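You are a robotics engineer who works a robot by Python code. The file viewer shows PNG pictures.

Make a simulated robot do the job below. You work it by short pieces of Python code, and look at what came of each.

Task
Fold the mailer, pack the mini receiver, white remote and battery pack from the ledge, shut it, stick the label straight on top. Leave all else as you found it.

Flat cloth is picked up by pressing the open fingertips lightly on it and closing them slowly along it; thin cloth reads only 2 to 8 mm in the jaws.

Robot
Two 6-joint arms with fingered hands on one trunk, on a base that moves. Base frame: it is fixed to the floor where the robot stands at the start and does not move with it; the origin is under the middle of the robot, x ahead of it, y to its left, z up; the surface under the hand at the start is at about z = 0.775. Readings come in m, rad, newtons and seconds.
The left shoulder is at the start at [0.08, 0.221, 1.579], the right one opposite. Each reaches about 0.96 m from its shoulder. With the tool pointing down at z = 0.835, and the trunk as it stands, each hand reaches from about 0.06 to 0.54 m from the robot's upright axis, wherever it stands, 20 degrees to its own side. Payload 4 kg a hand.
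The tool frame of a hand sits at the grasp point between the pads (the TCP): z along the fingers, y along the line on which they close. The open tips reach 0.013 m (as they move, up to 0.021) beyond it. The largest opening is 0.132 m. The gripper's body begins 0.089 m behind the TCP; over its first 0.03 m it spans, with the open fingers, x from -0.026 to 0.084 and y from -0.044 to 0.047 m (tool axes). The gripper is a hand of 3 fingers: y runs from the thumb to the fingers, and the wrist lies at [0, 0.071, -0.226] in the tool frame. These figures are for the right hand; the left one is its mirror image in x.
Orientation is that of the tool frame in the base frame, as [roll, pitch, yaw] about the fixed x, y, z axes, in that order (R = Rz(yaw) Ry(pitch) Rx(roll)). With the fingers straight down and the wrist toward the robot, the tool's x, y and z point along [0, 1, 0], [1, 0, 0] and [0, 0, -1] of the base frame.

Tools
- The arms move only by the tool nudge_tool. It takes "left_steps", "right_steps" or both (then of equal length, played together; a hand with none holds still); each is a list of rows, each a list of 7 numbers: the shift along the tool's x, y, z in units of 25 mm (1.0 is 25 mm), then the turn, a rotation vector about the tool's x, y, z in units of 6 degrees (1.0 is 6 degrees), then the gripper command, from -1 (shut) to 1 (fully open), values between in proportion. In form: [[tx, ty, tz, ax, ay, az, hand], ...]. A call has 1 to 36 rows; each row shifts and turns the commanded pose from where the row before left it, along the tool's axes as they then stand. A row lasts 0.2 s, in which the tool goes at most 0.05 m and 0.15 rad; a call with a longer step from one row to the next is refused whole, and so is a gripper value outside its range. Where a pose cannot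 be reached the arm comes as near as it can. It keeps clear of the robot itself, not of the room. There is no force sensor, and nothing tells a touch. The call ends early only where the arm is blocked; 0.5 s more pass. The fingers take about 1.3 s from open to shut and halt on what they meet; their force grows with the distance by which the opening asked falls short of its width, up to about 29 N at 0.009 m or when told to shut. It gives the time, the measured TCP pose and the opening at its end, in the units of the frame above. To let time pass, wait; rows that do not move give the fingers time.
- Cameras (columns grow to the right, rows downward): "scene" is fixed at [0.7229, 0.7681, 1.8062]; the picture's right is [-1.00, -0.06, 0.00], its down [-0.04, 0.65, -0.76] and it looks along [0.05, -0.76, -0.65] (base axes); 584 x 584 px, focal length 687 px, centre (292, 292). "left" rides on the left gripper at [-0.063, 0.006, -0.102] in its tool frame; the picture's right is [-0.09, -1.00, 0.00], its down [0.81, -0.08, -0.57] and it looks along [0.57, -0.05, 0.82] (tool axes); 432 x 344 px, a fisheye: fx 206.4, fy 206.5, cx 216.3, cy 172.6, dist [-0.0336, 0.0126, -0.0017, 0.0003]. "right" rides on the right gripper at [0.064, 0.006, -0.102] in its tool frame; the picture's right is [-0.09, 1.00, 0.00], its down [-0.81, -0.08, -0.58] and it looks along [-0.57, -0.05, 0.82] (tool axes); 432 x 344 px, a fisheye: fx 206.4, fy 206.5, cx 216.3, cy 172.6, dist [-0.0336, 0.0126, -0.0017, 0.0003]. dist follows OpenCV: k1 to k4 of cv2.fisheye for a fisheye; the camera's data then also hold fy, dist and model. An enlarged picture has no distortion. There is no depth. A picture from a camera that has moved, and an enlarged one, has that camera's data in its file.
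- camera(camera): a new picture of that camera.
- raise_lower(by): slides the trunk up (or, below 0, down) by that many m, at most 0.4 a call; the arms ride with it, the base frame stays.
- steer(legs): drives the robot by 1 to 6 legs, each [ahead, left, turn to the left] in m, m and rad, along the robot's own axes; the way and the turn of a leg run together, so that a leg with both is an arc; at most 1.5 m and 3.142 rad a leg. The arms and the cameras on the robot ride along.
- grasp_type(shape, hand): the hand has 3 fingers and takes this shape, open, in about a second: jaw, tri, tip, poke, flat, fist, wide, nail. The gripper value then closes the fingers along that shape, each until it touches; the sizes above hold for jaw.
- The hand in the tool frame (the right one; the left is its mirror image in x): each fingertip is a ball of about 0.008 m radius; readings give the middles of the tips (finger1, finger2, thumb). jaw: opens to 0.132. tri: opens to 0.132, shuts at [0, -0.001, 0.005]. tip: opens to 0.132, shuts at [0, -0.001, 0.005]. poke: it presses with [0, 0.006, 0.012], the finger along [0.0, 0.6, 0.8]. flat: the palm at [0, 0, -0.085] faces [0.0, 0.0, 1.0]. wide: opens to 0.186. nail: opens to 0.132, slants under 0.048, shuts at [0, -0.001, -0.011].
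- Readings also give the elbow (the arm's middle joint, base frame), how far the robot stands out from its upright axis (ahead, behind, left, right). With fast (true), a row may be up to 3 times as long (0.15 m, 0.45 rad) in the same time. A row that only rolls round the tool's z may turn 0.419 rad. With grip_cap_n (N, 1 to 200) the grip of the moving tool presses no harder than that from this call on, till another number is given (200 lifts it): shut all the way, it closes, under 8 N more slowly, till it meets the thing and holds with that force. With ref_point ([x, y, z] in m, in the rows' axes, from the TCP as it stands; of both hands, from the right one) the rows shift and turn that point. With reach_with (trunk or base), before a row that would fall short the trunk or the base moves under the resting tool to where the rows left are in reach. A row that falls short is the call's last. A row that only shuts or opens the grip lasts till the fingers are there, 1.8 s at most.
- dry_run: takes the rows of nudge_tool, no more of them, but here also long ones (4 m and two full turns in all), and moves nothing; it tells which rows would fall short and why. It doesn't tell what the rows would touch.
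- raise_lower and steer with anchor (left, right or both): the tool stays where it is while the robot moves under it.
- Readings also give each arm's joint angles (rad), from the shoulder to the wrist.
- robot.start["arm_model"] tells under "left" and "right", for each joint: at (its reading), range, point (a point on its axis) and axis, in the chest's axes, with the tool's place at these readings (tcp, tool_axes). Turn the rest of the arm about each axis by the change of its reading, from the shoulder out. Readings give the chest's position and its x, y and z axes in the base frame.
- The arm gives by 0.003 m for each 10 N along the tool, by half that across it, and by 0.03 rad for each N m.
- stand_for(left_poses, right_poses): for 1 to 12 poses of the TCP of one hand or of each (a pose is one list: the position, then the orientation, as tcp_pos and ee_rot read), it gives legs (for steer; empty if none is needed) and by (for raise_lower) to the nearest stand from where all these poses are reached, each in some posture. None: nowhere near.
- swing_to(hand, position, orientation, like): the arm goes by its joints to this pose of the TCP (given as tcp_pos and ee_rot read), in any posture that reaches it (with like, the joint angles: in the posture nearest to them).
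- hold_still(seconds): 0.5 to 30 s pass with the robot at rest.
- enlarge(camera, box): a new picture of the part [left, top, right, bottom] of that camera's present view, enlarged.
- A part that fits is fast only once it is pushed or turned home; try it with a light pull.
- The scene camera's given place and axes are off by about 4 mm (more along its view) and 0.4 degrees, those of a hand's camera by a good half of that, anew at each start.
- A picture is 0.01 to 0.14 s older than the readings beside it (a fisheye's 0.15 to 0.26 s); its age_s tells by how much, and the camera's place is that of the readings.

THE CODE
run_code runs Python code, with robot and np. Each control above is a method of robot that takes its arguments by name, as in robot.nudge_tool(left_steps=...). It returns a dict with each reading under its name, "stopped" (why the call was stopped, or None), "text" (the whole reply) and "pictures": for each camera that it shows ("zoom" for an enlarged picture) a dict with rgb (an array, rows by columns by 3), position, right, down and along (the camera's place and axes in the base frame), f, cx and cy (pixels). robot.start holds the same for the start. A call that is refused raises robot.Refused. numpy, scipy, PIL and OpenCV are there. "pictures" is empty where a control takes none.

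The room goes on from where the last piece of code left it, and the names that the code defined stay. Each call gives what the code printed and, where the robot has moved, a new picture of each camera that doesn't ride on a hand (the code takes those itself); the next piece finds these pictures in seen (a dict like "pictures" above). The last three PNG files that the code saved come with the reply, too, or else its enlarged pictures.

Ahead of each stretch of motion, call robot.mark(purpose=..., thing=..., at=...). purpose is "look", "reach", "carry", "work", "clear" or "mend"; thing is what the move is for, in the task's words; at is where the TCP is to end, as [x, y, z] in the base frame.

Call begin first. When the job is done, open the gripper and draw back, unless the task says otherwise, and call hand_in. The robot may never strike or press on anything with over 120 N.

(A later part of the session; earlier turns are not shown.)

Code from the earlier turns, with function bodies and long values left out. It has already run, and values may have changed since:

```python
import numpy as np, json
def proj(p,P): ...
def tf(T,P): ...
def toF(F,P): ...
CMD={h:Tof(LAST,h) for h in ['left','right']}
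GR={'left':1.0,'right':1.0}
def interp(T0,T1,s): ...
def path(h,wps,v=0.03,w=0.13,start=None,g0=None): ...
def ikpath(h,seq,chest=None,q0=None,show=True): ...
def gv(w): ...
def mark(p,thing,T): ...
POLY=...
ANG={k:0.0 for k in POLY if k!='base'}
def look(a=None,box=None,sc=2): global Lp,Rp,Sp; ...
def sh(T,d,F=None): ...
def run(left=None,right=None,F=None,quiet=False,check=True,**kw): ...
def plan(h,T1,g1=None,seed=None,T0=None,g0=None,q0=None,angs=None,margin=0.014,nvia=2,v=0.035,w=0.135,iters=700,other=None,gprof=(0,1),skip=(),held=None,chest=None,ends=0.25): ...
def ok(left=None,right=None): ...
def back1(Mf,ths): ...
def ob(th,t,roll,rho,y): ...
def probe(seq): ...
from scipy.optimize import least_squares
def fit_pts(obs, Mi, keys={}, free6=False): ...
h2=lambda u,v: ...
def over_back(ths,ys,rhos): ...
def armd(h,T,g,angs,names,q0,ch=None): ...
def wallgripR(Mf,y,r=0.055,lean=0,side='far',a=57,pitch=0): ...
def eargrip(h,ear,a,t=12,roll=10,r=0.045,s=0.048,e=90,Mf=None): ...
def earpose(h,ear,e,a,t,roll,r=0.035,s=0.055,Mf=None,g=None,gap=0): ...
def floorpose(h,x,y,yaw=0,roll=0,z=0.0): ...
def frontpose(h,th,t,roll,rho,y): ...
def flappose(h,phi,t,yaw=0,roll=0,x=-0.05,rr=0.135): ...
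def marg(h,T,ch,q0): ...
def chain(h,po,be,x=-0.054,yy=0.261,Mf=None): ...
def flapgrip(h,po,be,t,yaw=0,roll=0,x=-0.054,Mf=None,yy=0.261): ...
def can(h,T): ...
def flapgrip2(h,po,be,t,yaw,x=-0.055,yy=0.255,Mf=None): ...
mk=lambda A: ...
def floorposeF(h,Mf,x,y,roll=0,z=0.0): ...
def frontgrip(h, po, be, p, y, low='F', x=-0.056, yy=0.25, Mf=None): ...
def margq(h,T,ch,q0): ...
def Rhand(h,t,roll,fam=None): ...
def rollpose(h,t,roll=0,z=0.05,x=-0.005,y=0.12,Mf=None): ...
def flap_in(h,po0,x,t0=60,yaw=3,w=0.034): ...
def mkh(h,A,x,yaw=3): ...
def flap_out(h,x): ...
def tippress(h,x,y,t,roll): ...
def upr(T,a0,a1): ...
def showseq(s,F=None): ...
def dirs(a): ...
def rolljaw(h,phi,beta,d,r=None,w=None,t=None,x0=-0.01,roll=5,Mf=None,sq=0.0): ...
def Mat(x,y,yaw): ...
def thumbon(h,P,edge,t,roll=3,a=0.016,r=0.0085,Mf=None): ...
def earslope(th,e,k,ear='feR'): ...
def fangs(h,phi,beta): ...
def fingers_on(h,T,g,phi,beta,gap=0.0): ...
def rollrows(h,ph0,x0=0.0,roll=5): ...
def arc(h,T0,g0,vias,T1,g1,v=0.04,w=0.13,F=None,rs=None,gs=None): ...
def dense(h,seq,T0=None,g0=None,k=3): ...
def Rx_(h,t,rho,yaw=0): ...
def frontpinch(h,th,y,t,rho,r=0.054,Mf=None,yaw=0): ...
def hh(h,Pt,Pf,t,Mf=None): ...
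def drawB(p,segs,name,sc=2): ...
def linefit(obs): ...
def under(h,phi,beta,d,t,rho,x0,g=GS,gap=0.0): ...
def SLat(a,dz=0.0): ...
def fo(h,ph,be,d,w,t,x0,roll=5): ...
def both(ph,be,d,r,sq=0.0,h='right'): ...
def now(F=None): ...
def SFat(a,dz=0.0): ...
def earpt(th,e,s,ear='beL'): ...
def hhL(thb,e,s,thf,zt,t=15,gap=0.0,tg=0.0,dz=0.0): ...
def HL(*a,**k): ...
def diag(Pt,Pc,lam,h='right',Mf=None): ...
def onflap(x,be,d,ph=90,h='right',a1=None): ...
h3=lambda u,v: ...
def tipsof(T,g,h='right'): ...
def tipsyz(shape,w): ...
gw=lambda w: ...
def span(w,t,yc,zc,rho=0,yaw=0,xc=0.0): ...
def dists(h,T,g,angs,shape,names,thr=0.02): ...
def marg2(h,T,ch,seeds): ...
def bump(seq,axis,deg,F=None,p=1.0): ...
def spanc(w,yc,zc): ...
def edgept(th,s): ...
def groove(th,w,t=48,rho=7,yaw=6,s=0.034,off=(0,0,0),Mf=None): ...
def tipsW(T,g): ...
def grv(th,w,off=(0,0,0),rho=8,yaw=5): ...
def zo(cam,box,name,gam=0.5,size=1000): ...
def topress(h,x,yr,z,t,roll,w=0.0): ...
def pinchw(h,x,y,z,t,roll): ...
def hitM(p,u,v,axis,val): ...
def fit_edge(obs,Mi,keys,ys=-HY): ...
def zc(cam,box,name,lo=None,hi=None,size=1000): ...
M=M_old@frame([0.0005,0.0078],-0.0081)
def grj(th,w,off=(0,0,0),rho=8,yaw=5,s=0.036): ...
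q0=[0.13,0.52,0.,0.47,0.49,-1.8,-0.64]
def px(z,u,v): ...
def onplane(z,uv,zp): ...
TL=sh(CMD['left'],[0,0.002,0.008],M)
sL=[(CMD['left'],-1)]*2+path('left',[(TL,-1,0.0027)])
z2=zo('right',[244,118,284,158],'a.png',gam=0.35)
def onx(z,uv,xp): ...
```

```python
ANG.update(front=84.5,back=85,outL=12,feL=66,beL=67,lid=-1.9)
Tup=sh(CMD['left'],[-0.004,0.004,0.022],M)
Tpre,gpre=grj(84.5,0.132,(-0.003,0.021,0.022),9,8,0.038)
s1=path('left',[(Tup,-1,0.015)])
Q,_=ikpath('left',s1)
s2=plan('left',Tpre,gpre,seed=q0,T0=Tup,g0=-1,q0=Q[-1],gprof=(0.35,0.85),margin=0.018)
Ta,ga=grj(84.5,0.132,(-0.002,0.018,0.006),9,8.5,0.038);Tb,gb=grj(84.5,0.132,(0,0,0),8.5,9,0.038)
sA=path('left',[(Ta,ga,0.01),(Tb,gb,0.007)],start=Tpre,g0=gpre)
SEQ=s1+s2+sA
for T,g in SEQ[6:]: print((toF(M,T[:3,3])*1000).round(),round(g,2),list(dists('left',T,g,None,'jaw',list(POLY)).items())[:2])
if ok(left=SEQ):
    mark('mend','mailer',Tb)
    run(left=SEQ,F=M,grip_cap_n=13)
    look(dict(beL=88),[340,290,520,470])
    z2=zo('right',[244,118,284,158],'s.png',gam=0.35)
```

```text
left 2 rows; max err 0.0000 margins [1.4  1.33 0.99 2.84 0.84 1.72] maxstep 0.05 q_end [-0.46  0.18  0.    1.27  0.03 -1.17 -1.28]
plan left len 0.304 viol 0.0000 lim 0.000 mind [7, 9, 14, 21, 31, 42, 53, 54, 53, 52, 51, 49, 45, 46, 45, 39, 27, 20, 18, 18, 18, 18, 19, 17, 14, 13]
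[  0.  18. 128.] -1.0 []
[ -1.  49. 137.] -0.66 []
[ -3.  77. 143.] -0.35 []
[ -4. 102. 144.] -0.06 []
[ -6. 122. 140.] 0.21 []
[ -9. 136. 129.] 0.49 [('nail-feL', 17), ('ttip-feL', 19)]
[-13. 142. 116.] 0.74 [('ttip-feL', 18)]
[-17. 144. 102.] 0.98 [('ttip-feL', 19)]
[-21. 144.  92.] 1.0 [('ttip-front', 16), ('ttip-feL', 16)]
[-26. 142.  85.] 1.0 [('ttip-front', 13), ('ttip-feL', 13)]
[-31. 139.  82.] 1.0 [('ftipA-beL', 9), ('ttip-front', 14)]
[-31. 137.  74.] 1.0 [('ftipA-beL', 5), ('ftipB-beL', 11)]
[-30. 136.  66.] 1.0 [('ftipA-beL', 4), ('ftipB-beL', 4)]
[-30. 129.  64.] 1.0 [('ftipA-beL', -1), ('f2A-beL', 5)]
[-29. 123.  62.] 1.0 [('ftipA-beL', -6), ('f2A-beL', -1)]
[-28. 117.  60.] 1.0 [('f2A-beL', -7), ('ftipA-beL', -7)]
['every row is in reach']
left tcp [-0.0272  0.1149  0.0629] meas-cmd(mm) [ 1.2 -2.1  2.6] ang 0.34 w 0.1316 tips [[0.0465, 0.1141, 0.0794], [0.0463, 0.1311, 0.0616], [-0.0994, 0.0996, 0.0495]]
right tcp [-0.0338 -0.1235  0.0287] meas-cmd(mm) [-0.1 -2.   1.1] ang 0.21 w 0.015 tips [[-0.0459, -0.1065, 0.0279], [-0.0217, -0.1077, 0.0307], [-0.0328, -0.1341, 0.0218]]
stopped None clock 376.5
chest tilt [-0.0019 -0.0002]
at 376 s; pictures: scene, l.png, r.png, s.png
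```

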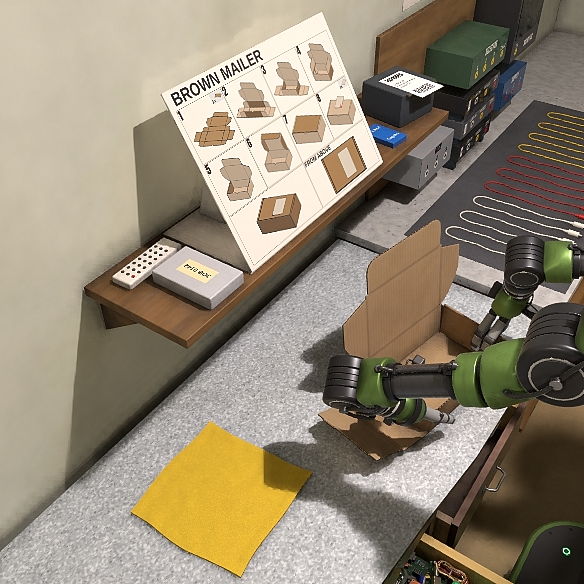

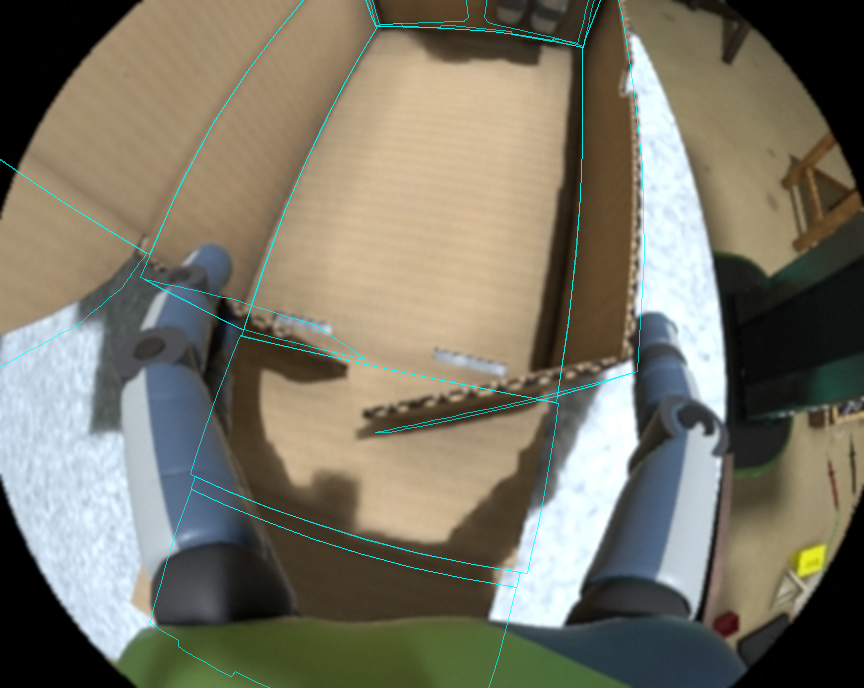

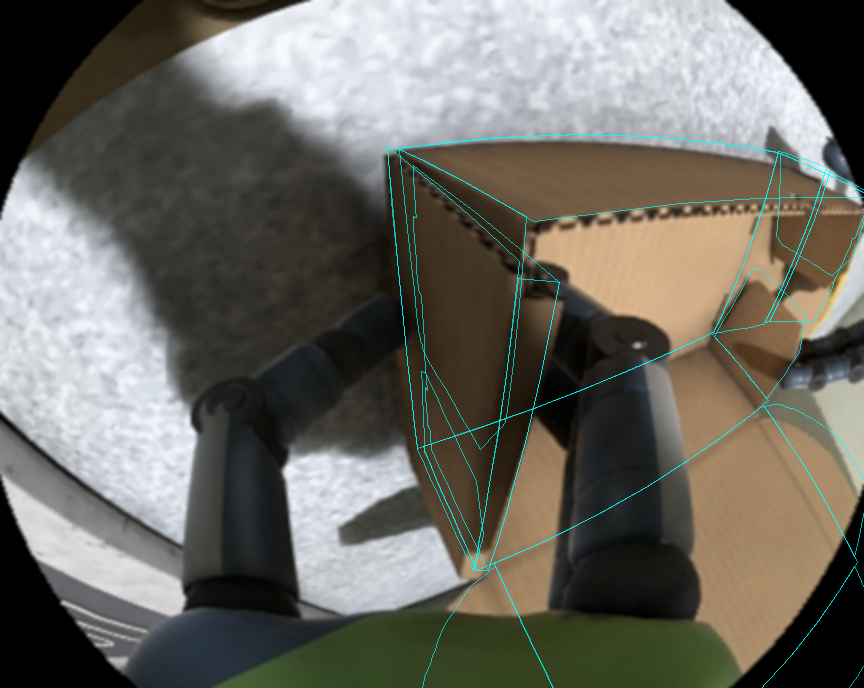

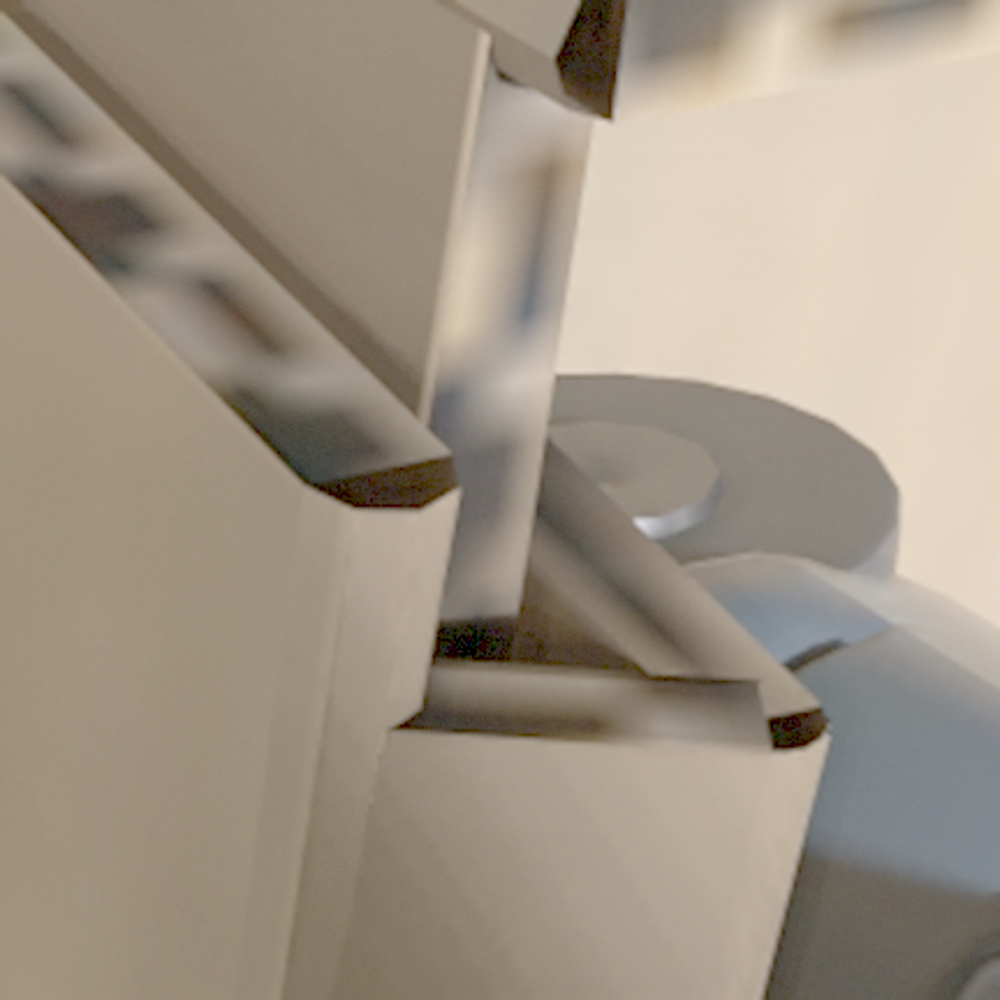

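```python
zs=zo('left',[210,160,262,205],'a.png',gam=0.9)
print(toF(M,np.array(zs['position'])))
zb=zo('left',[200,0,230,30],'b.png',gam=0.5)
za=zo('scene',[436,326,470,360],'c.png',gam=0.55)
```

```text
[-0.0417  0.1468  0.176 ]
at 376 s; pictures: a.png, b.png, c.png
```

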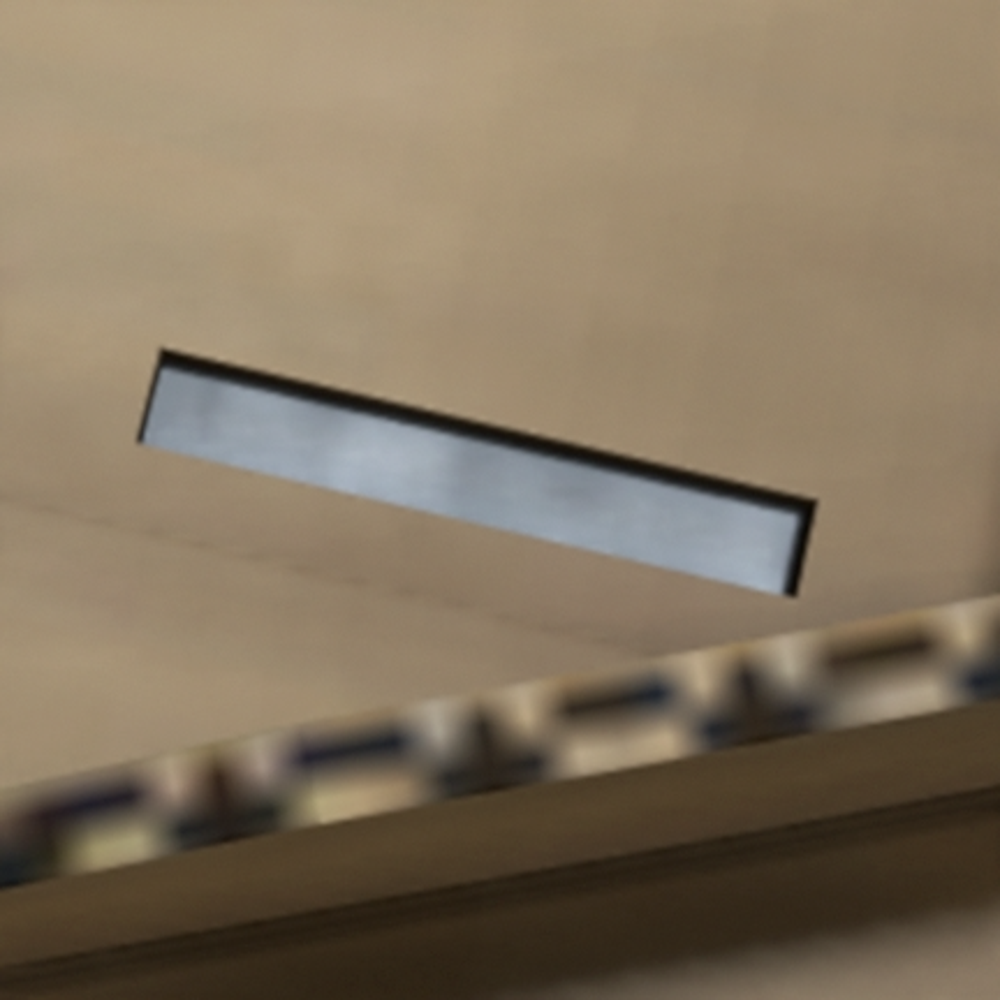

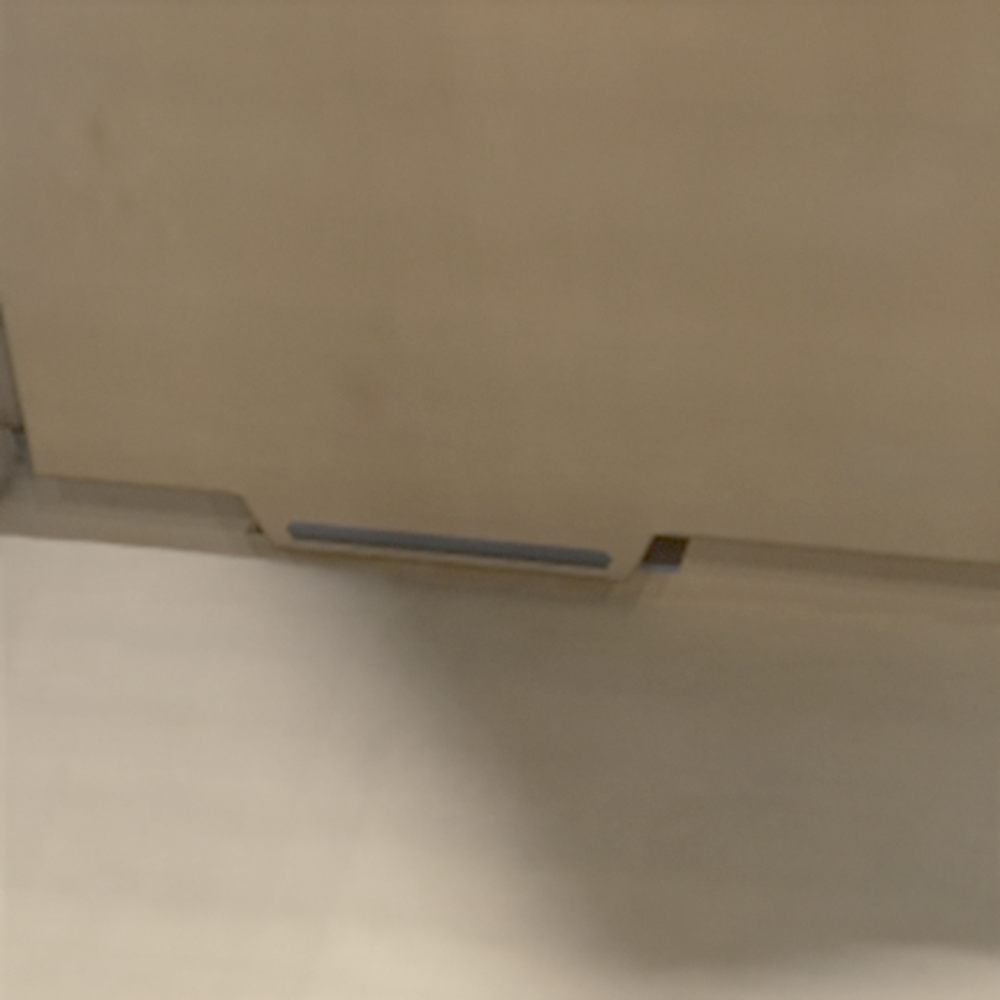

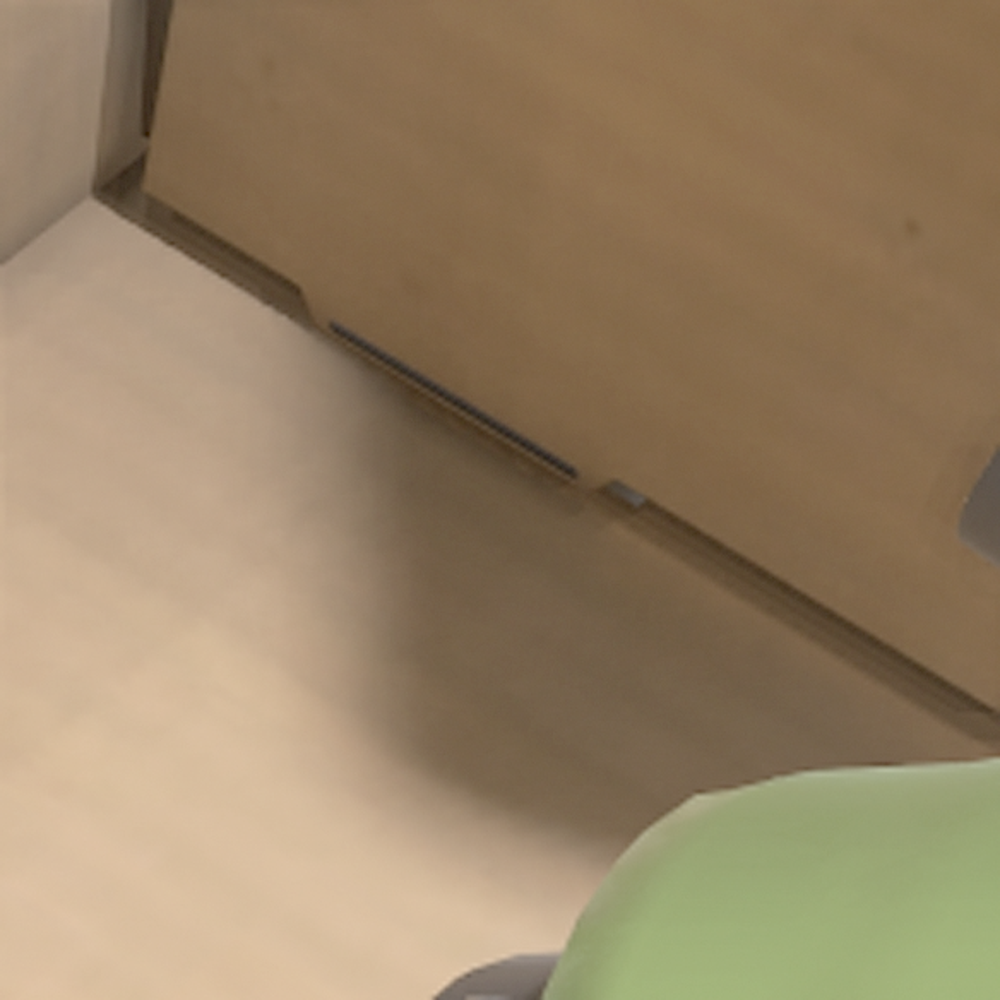

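```python
st=[(85.5,0.127,-0.002),(87,0.122,-0.004),(88.5,0.117,-0.0055),(90,0.113,-0.0065),(90.5,0.1105,-0.0065)]
wp=[grj(th,w,(0,0,dz),8.5,9,0.038-0.002*(th-84)/7) for th,w,dz in st]
sL=[];T0,g0=CMD['left'],GR['left']
for T,g in wp:
    sL+=[(interp(T0,T,0.5),g),(T,g)];T0=T
mark('mend','mailer',sL[-1][0])
run(left=sL,F=M,grip_cap_n=12)
z2=zo('right',[244,118,284,158],'a.png',gam=0.35)
za=zo('scene',[430,296,470,360],'b.png',gam=0.55)
```

```text
left tcp [-0.0215  0.1173  0.0552] meas-cmd(mm) [ 1.9 -1.3  3.3] ang 0.83 w 0.1093 tips [[0.0356, 0.1145, 0.0697], [0.0421, 0.1317, 0.0531], [-0.0815, 0.1032, 0.0421]]
right tcp [-0.0341 -0.1234  0.0287] meas-cmd(mm) [-0.4 -1.9  1.1] ang 0.21 w 0.0154 tips [[-0.0459, -0.1074, 0.0285], [-0.0227, -0.108, 0.0307], [-0.0333, -0.134, 0.0225]]
stopped None clock 379.1
chest tilt [-0.0007 -0.0004]
at 379 s; pictures: scene, a.png, b.png
```

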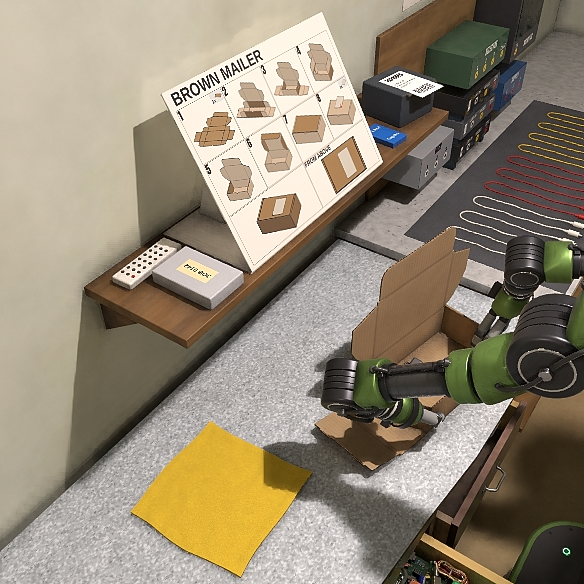

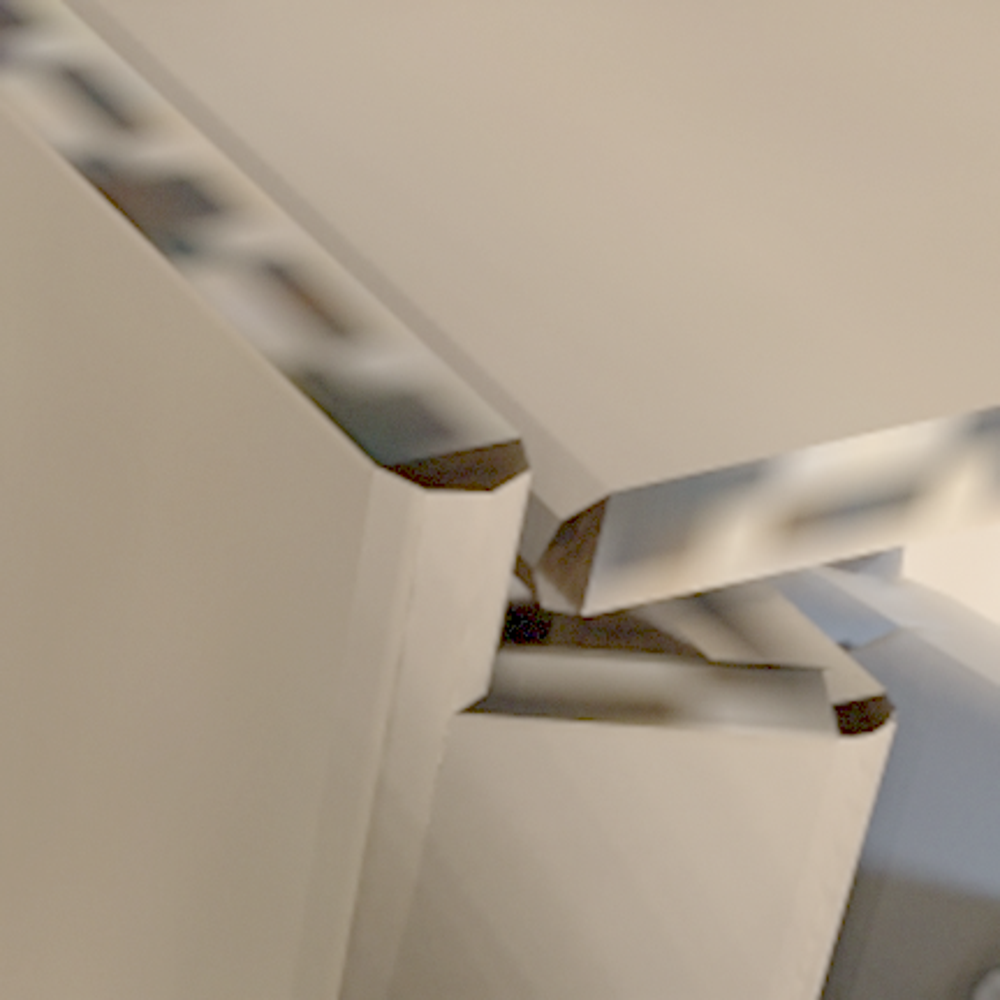

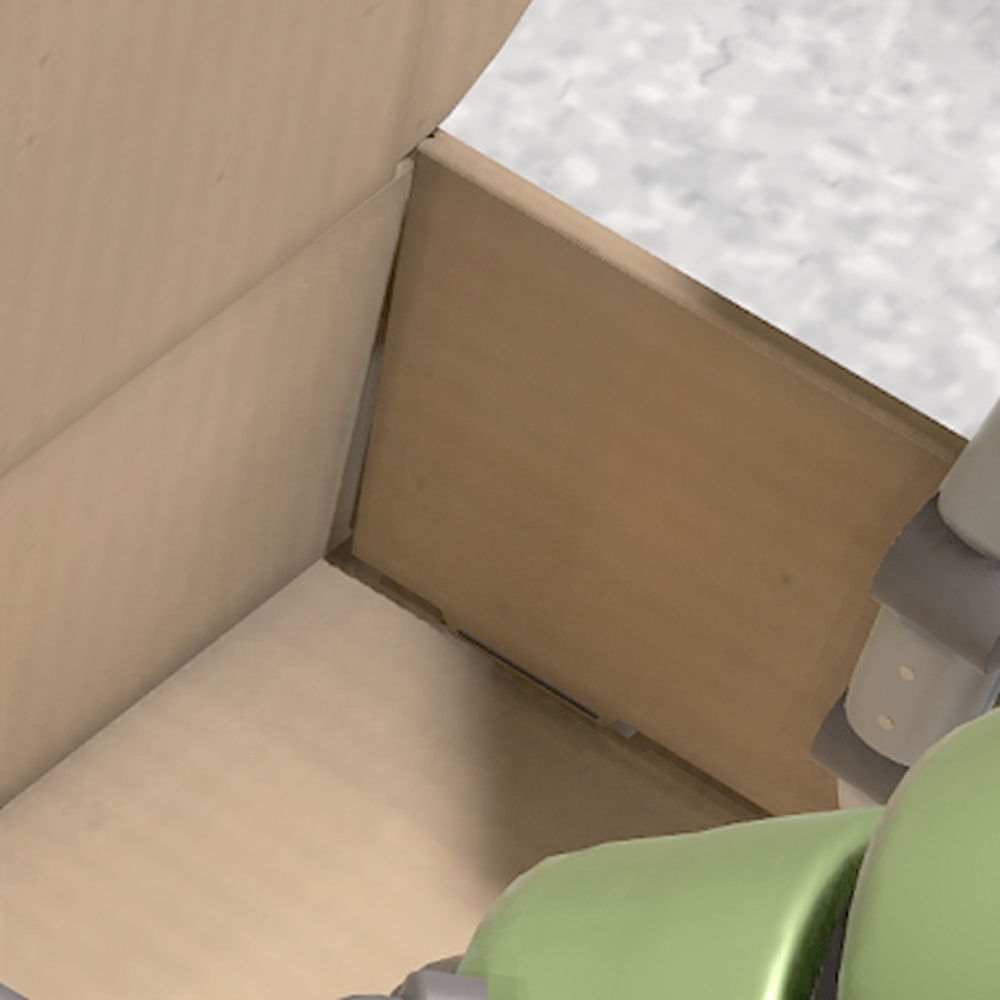

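```python
T,g=grj(88,0.1175,(0,0,-0.0035),8.5,9,0.0365)
mark('mend','mailer',T)
run(left=[(T,g),(T,g)],F=M)
z2=zo('right',[244,108,294,158],'a.png',gam=0.35)
za=zo('scene',[430,296,454,320],'b.png',gam=0.55)
```

```text
left tcp [-0.0224  0.1171  0.0573] meas-cmd(mm) [ 1.7 -1.1  1.4] ang 0.29 w 0.1179 tips [[0.0437, 0.1144, 0.072], [0.0469, 0.132, 0.0554], [-0.0879, 0.1037, 0.0448]]
right tcp [-0.0337 -0.1235  0.0289] meas-cmd(mm) [ 0.  -1.9  1.3] ang 0.21 w 0.015 tips [[-0.046, -0.1066, 0.0288], [-0.0222, -0.1081, 0.0307], [-0.0324, -0.1327, 0.0217]]
stopped None clock 380.3
chest tilt [-0.0017 -0.0004]
at 380 s; pictures: scene, a.png, b.png
```

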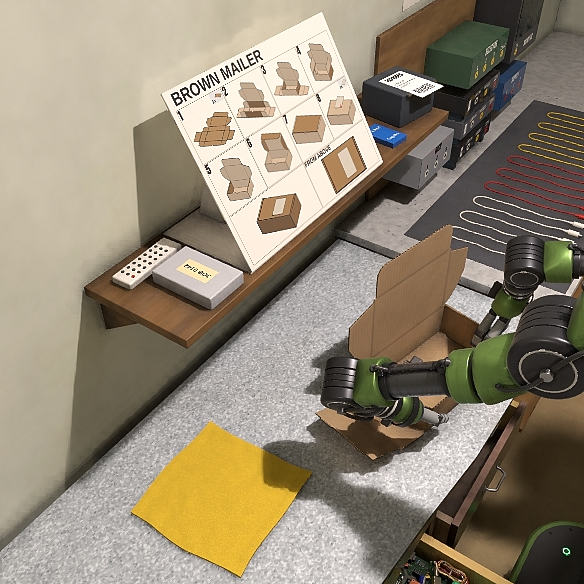

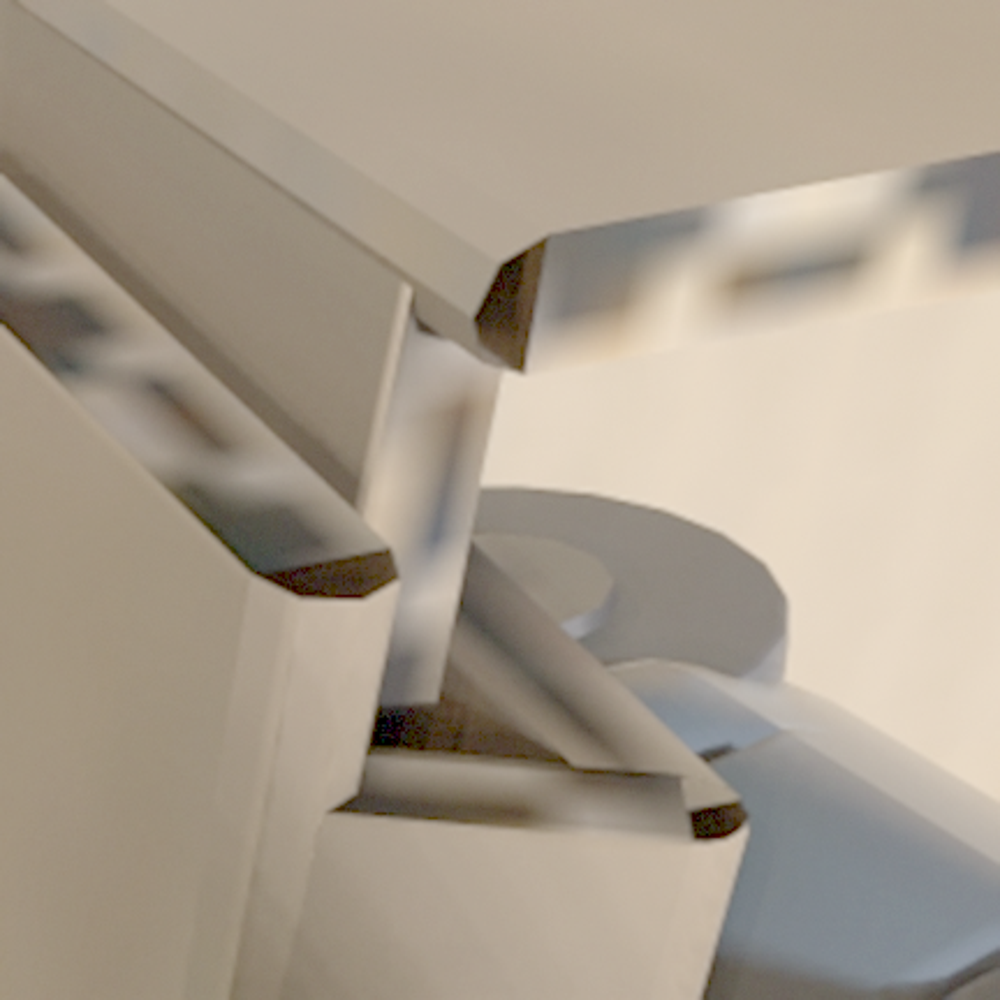

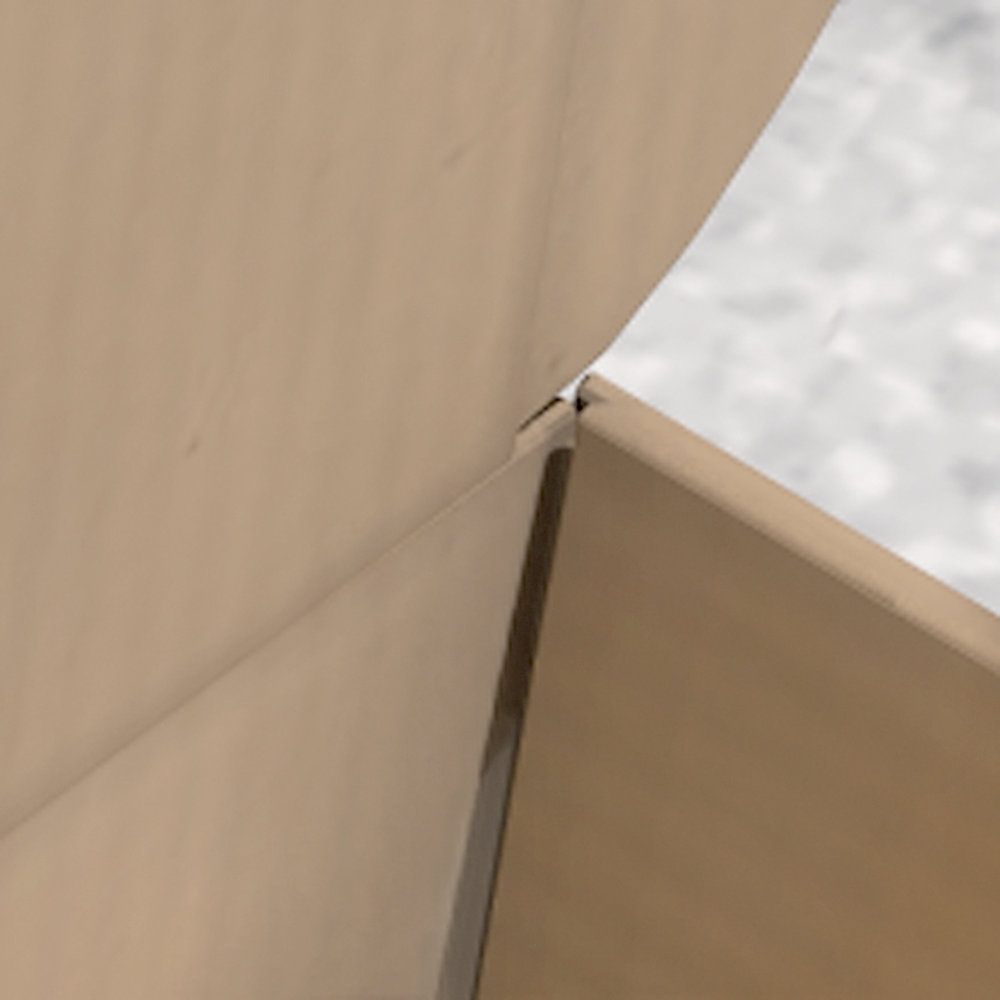

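```python
T=sh(CMD['left'],[0.0025,0,0],M)
run(left=[(T,GR['left'])],F=M)
z2=zo('right',[244,108,294,158],'a.png',gam=0.35)
za=zo('scene',[430,296,454,320],'b.png',gam=0.55)
```

```text
left tcp [-0.0198  0.1167  0.0585] meas-cmd(mm) [ 1.8 -1.5  2.6] ang 0.31 w 0.1159 tips [[0.0445, 0.1148, 0.0722], [0.0472, 0.1325, 0.0569], [-0.0853, 0.1032, 0.0458]]
right tcp [-0.0337 -0.1233  0.0287] meas-cmd(mm) [ 0.  -1.8  1.1] ang 0.21 w 0.0158 tips [[-0.0457, -0.1072, 0.0284], [-0.0222, -0.108, 0.0305], [-0.0335, -0.1337, 0.0231]]
stopped None clock 381.2
chest tilt [-0.0018 -0.0004]
at 381 s; pictures: scene, a.png, b.png
```

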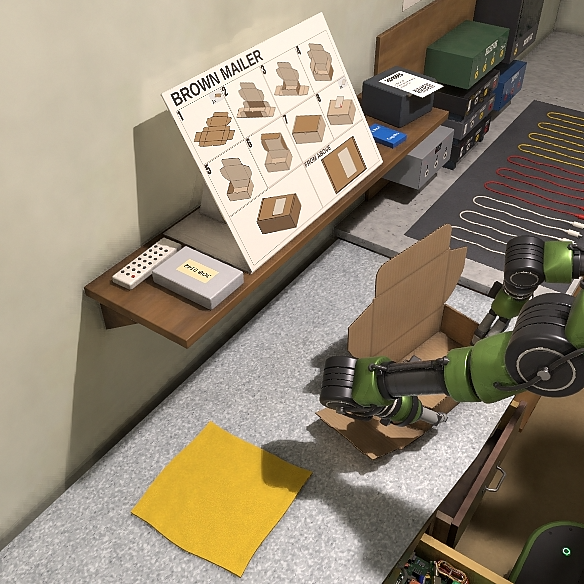

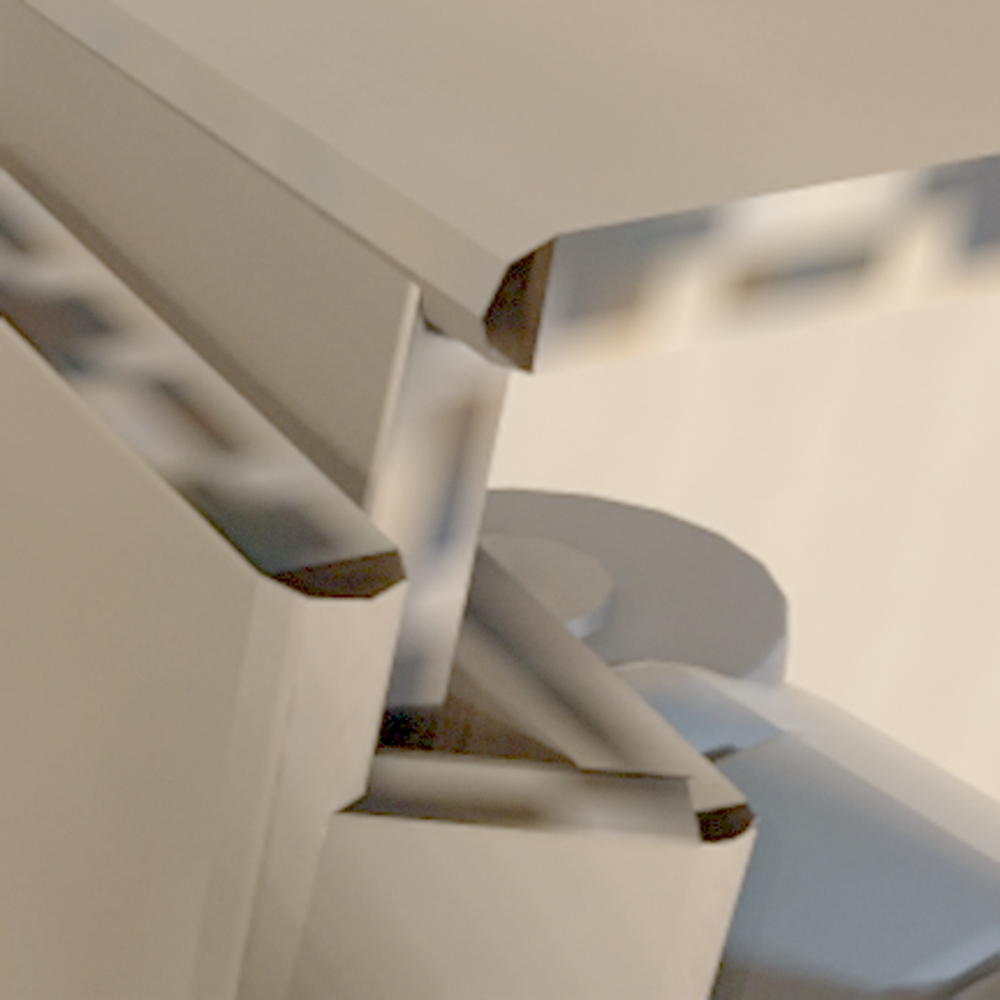

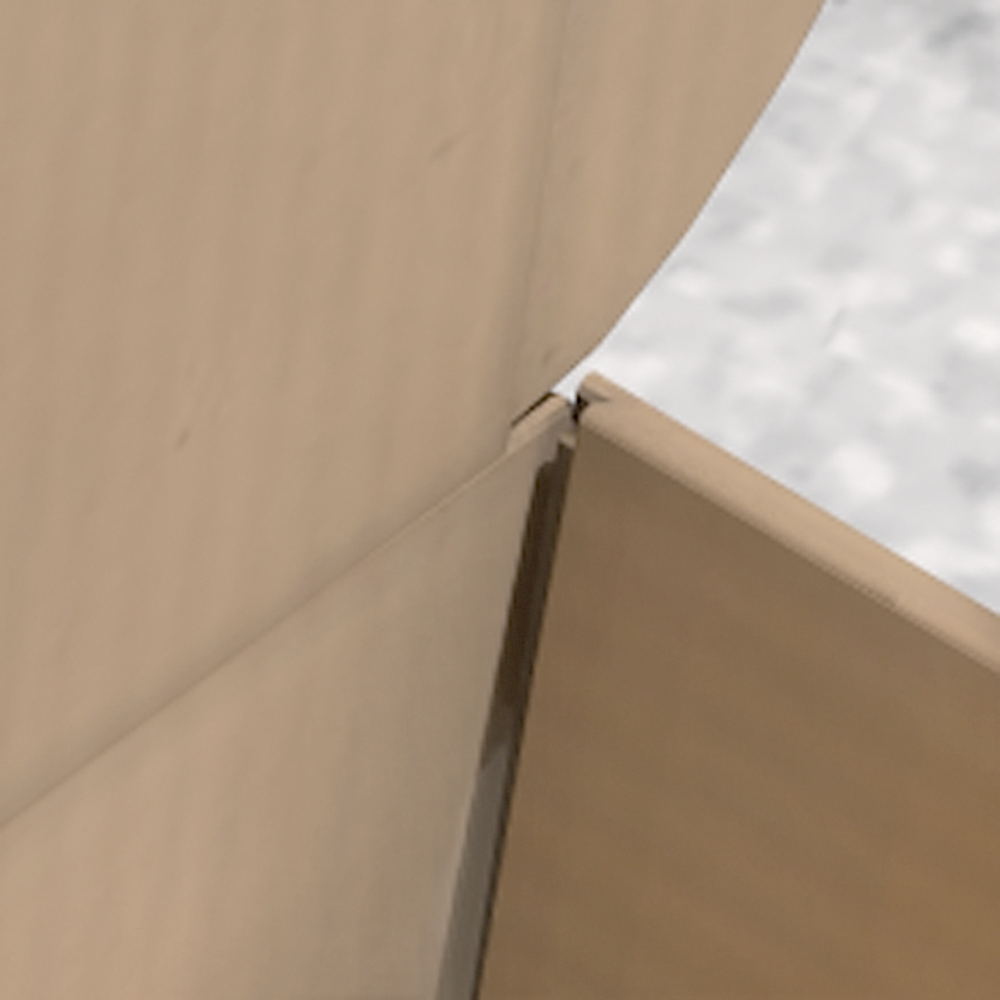

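```python
T=sh(CMD['left'],[0.0008,0,0],M)
run(left=[(T,gv(0.114)),(T,gv(0.114))],F=M)
z2=zo('right',[244,108,294,158],'a.png',gam=0.35)
za=zo('scene',[430,296,454,320],'b.png',gam=0.55)
```

```text
left tcp [-0.0214  0.1155  0.0581] meas-cmd(mm) [-0.5 -2.6  2.2] ang 0.19 w 0.1137 tips [[0.0414, 0.1125, 0.0719], [0.0451, 0.131, 0.0567], [-0.0847, 0.1029, 0.0455]]
right tcp [-0.0336 -0.1234  0.0288] meas-cmd(mm) [ 0.1 -1.9  1.2] ang 0.21 w 0.0149 tips [[-0.0456, -0.1066, 0.0269], [-0.0219, -0.1083, 0.0308], [-0.0321, -0.1353, 0.022]]
stopped None clock 382.3
chest tilt [-0.002  -0.0003]
at 382 s; pictures: scene, a.png, b.png
```

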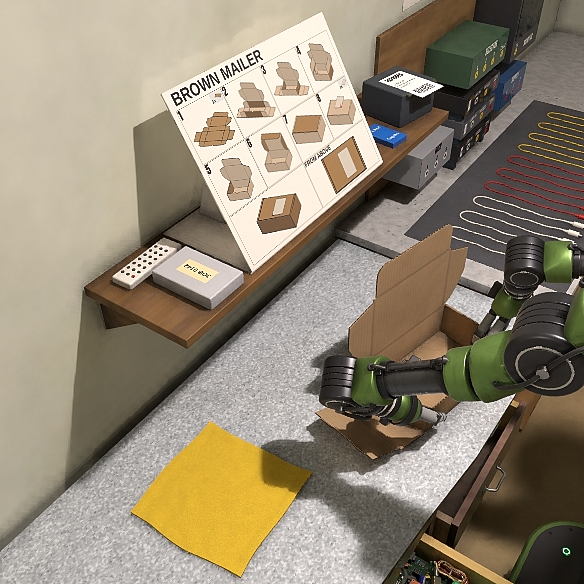

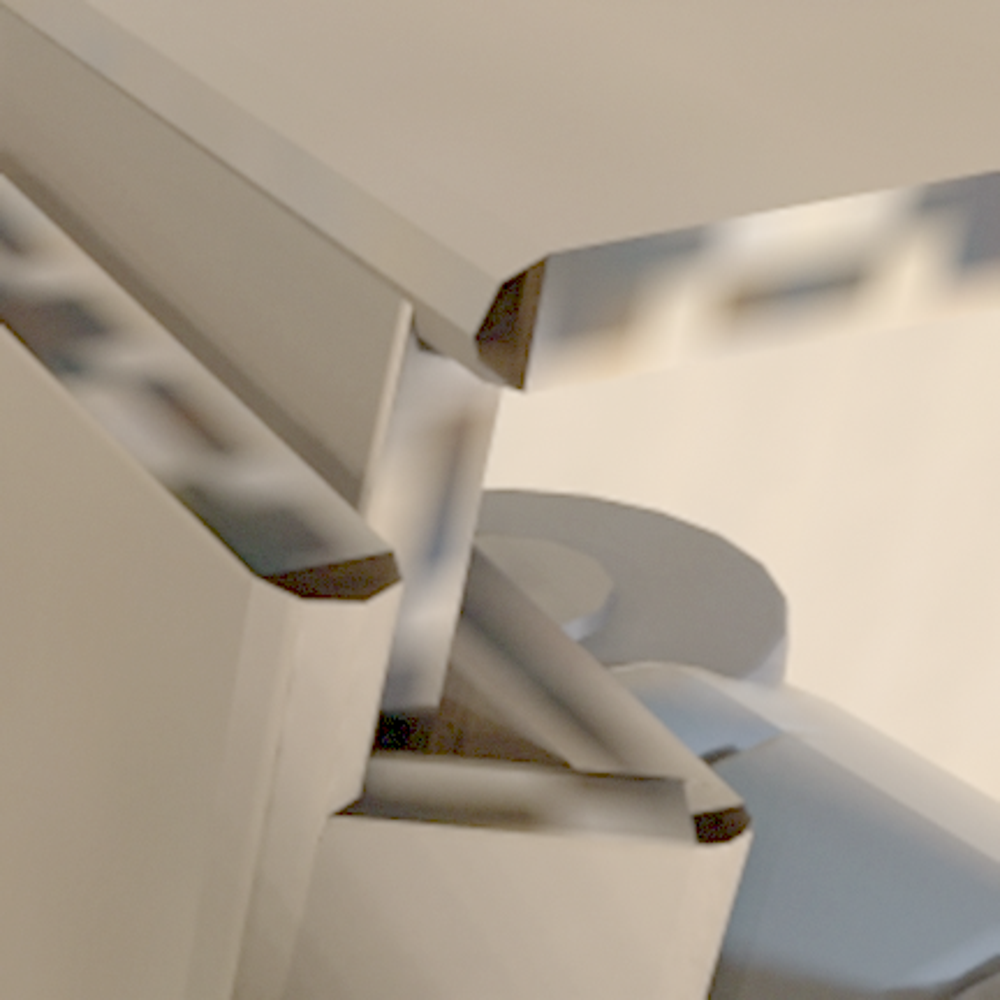

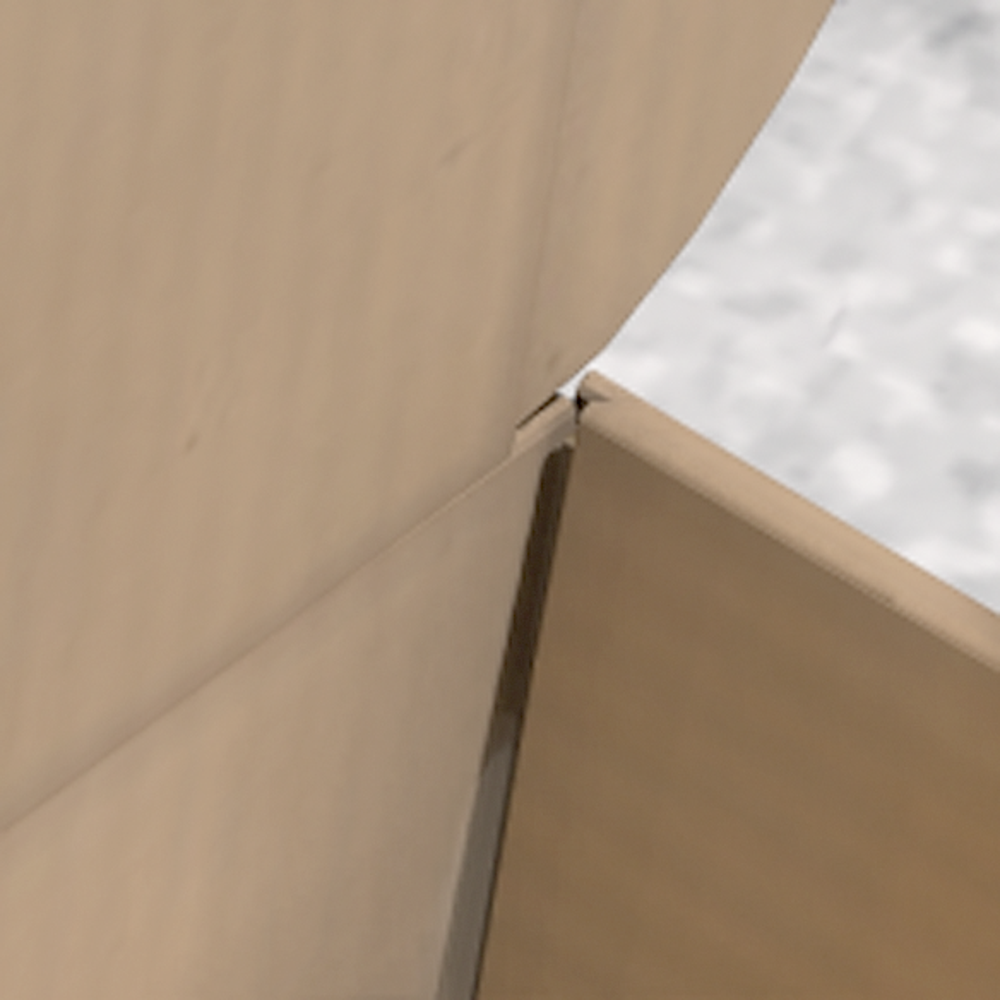

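```python
T=sh(CMD['left'],[0.003,0,0],M)
run(left=[(T,gv(0.114))],F=M)
z2=zo('right',[244,108,294,158],'a.png',gam=0.35)
za=zo('scene',[430,296,454,320],'b.png',gam=0.55)
```

```text
left tcp [-0.0163  0.1176  0.0588] meas-cmd(mm) [ 1.5 -0.5  2.9] ang 0.40 w 0.113 tips [[0.0463, 0.116, 0.0732], [0.0506, 0.1327, 0.057], [-0.0818, 0.1037, 0.0466]]
right tcp [-0.0339 -0.1235  0.0287] meas-cmd(mm) [-0.2 -2.   1.1] ang 0.21 w 0.0152 tips [[-0.0459, -0.1081, 0.0278], [-0.0222, -0.1084, 0.0307], [-0.0341, -0.1339, 0.0235]]
stopped None clock 383.1
chest tilt [-0.0015 -0.0003]
at 383 s; pictures: scene, a.png, b.png
```

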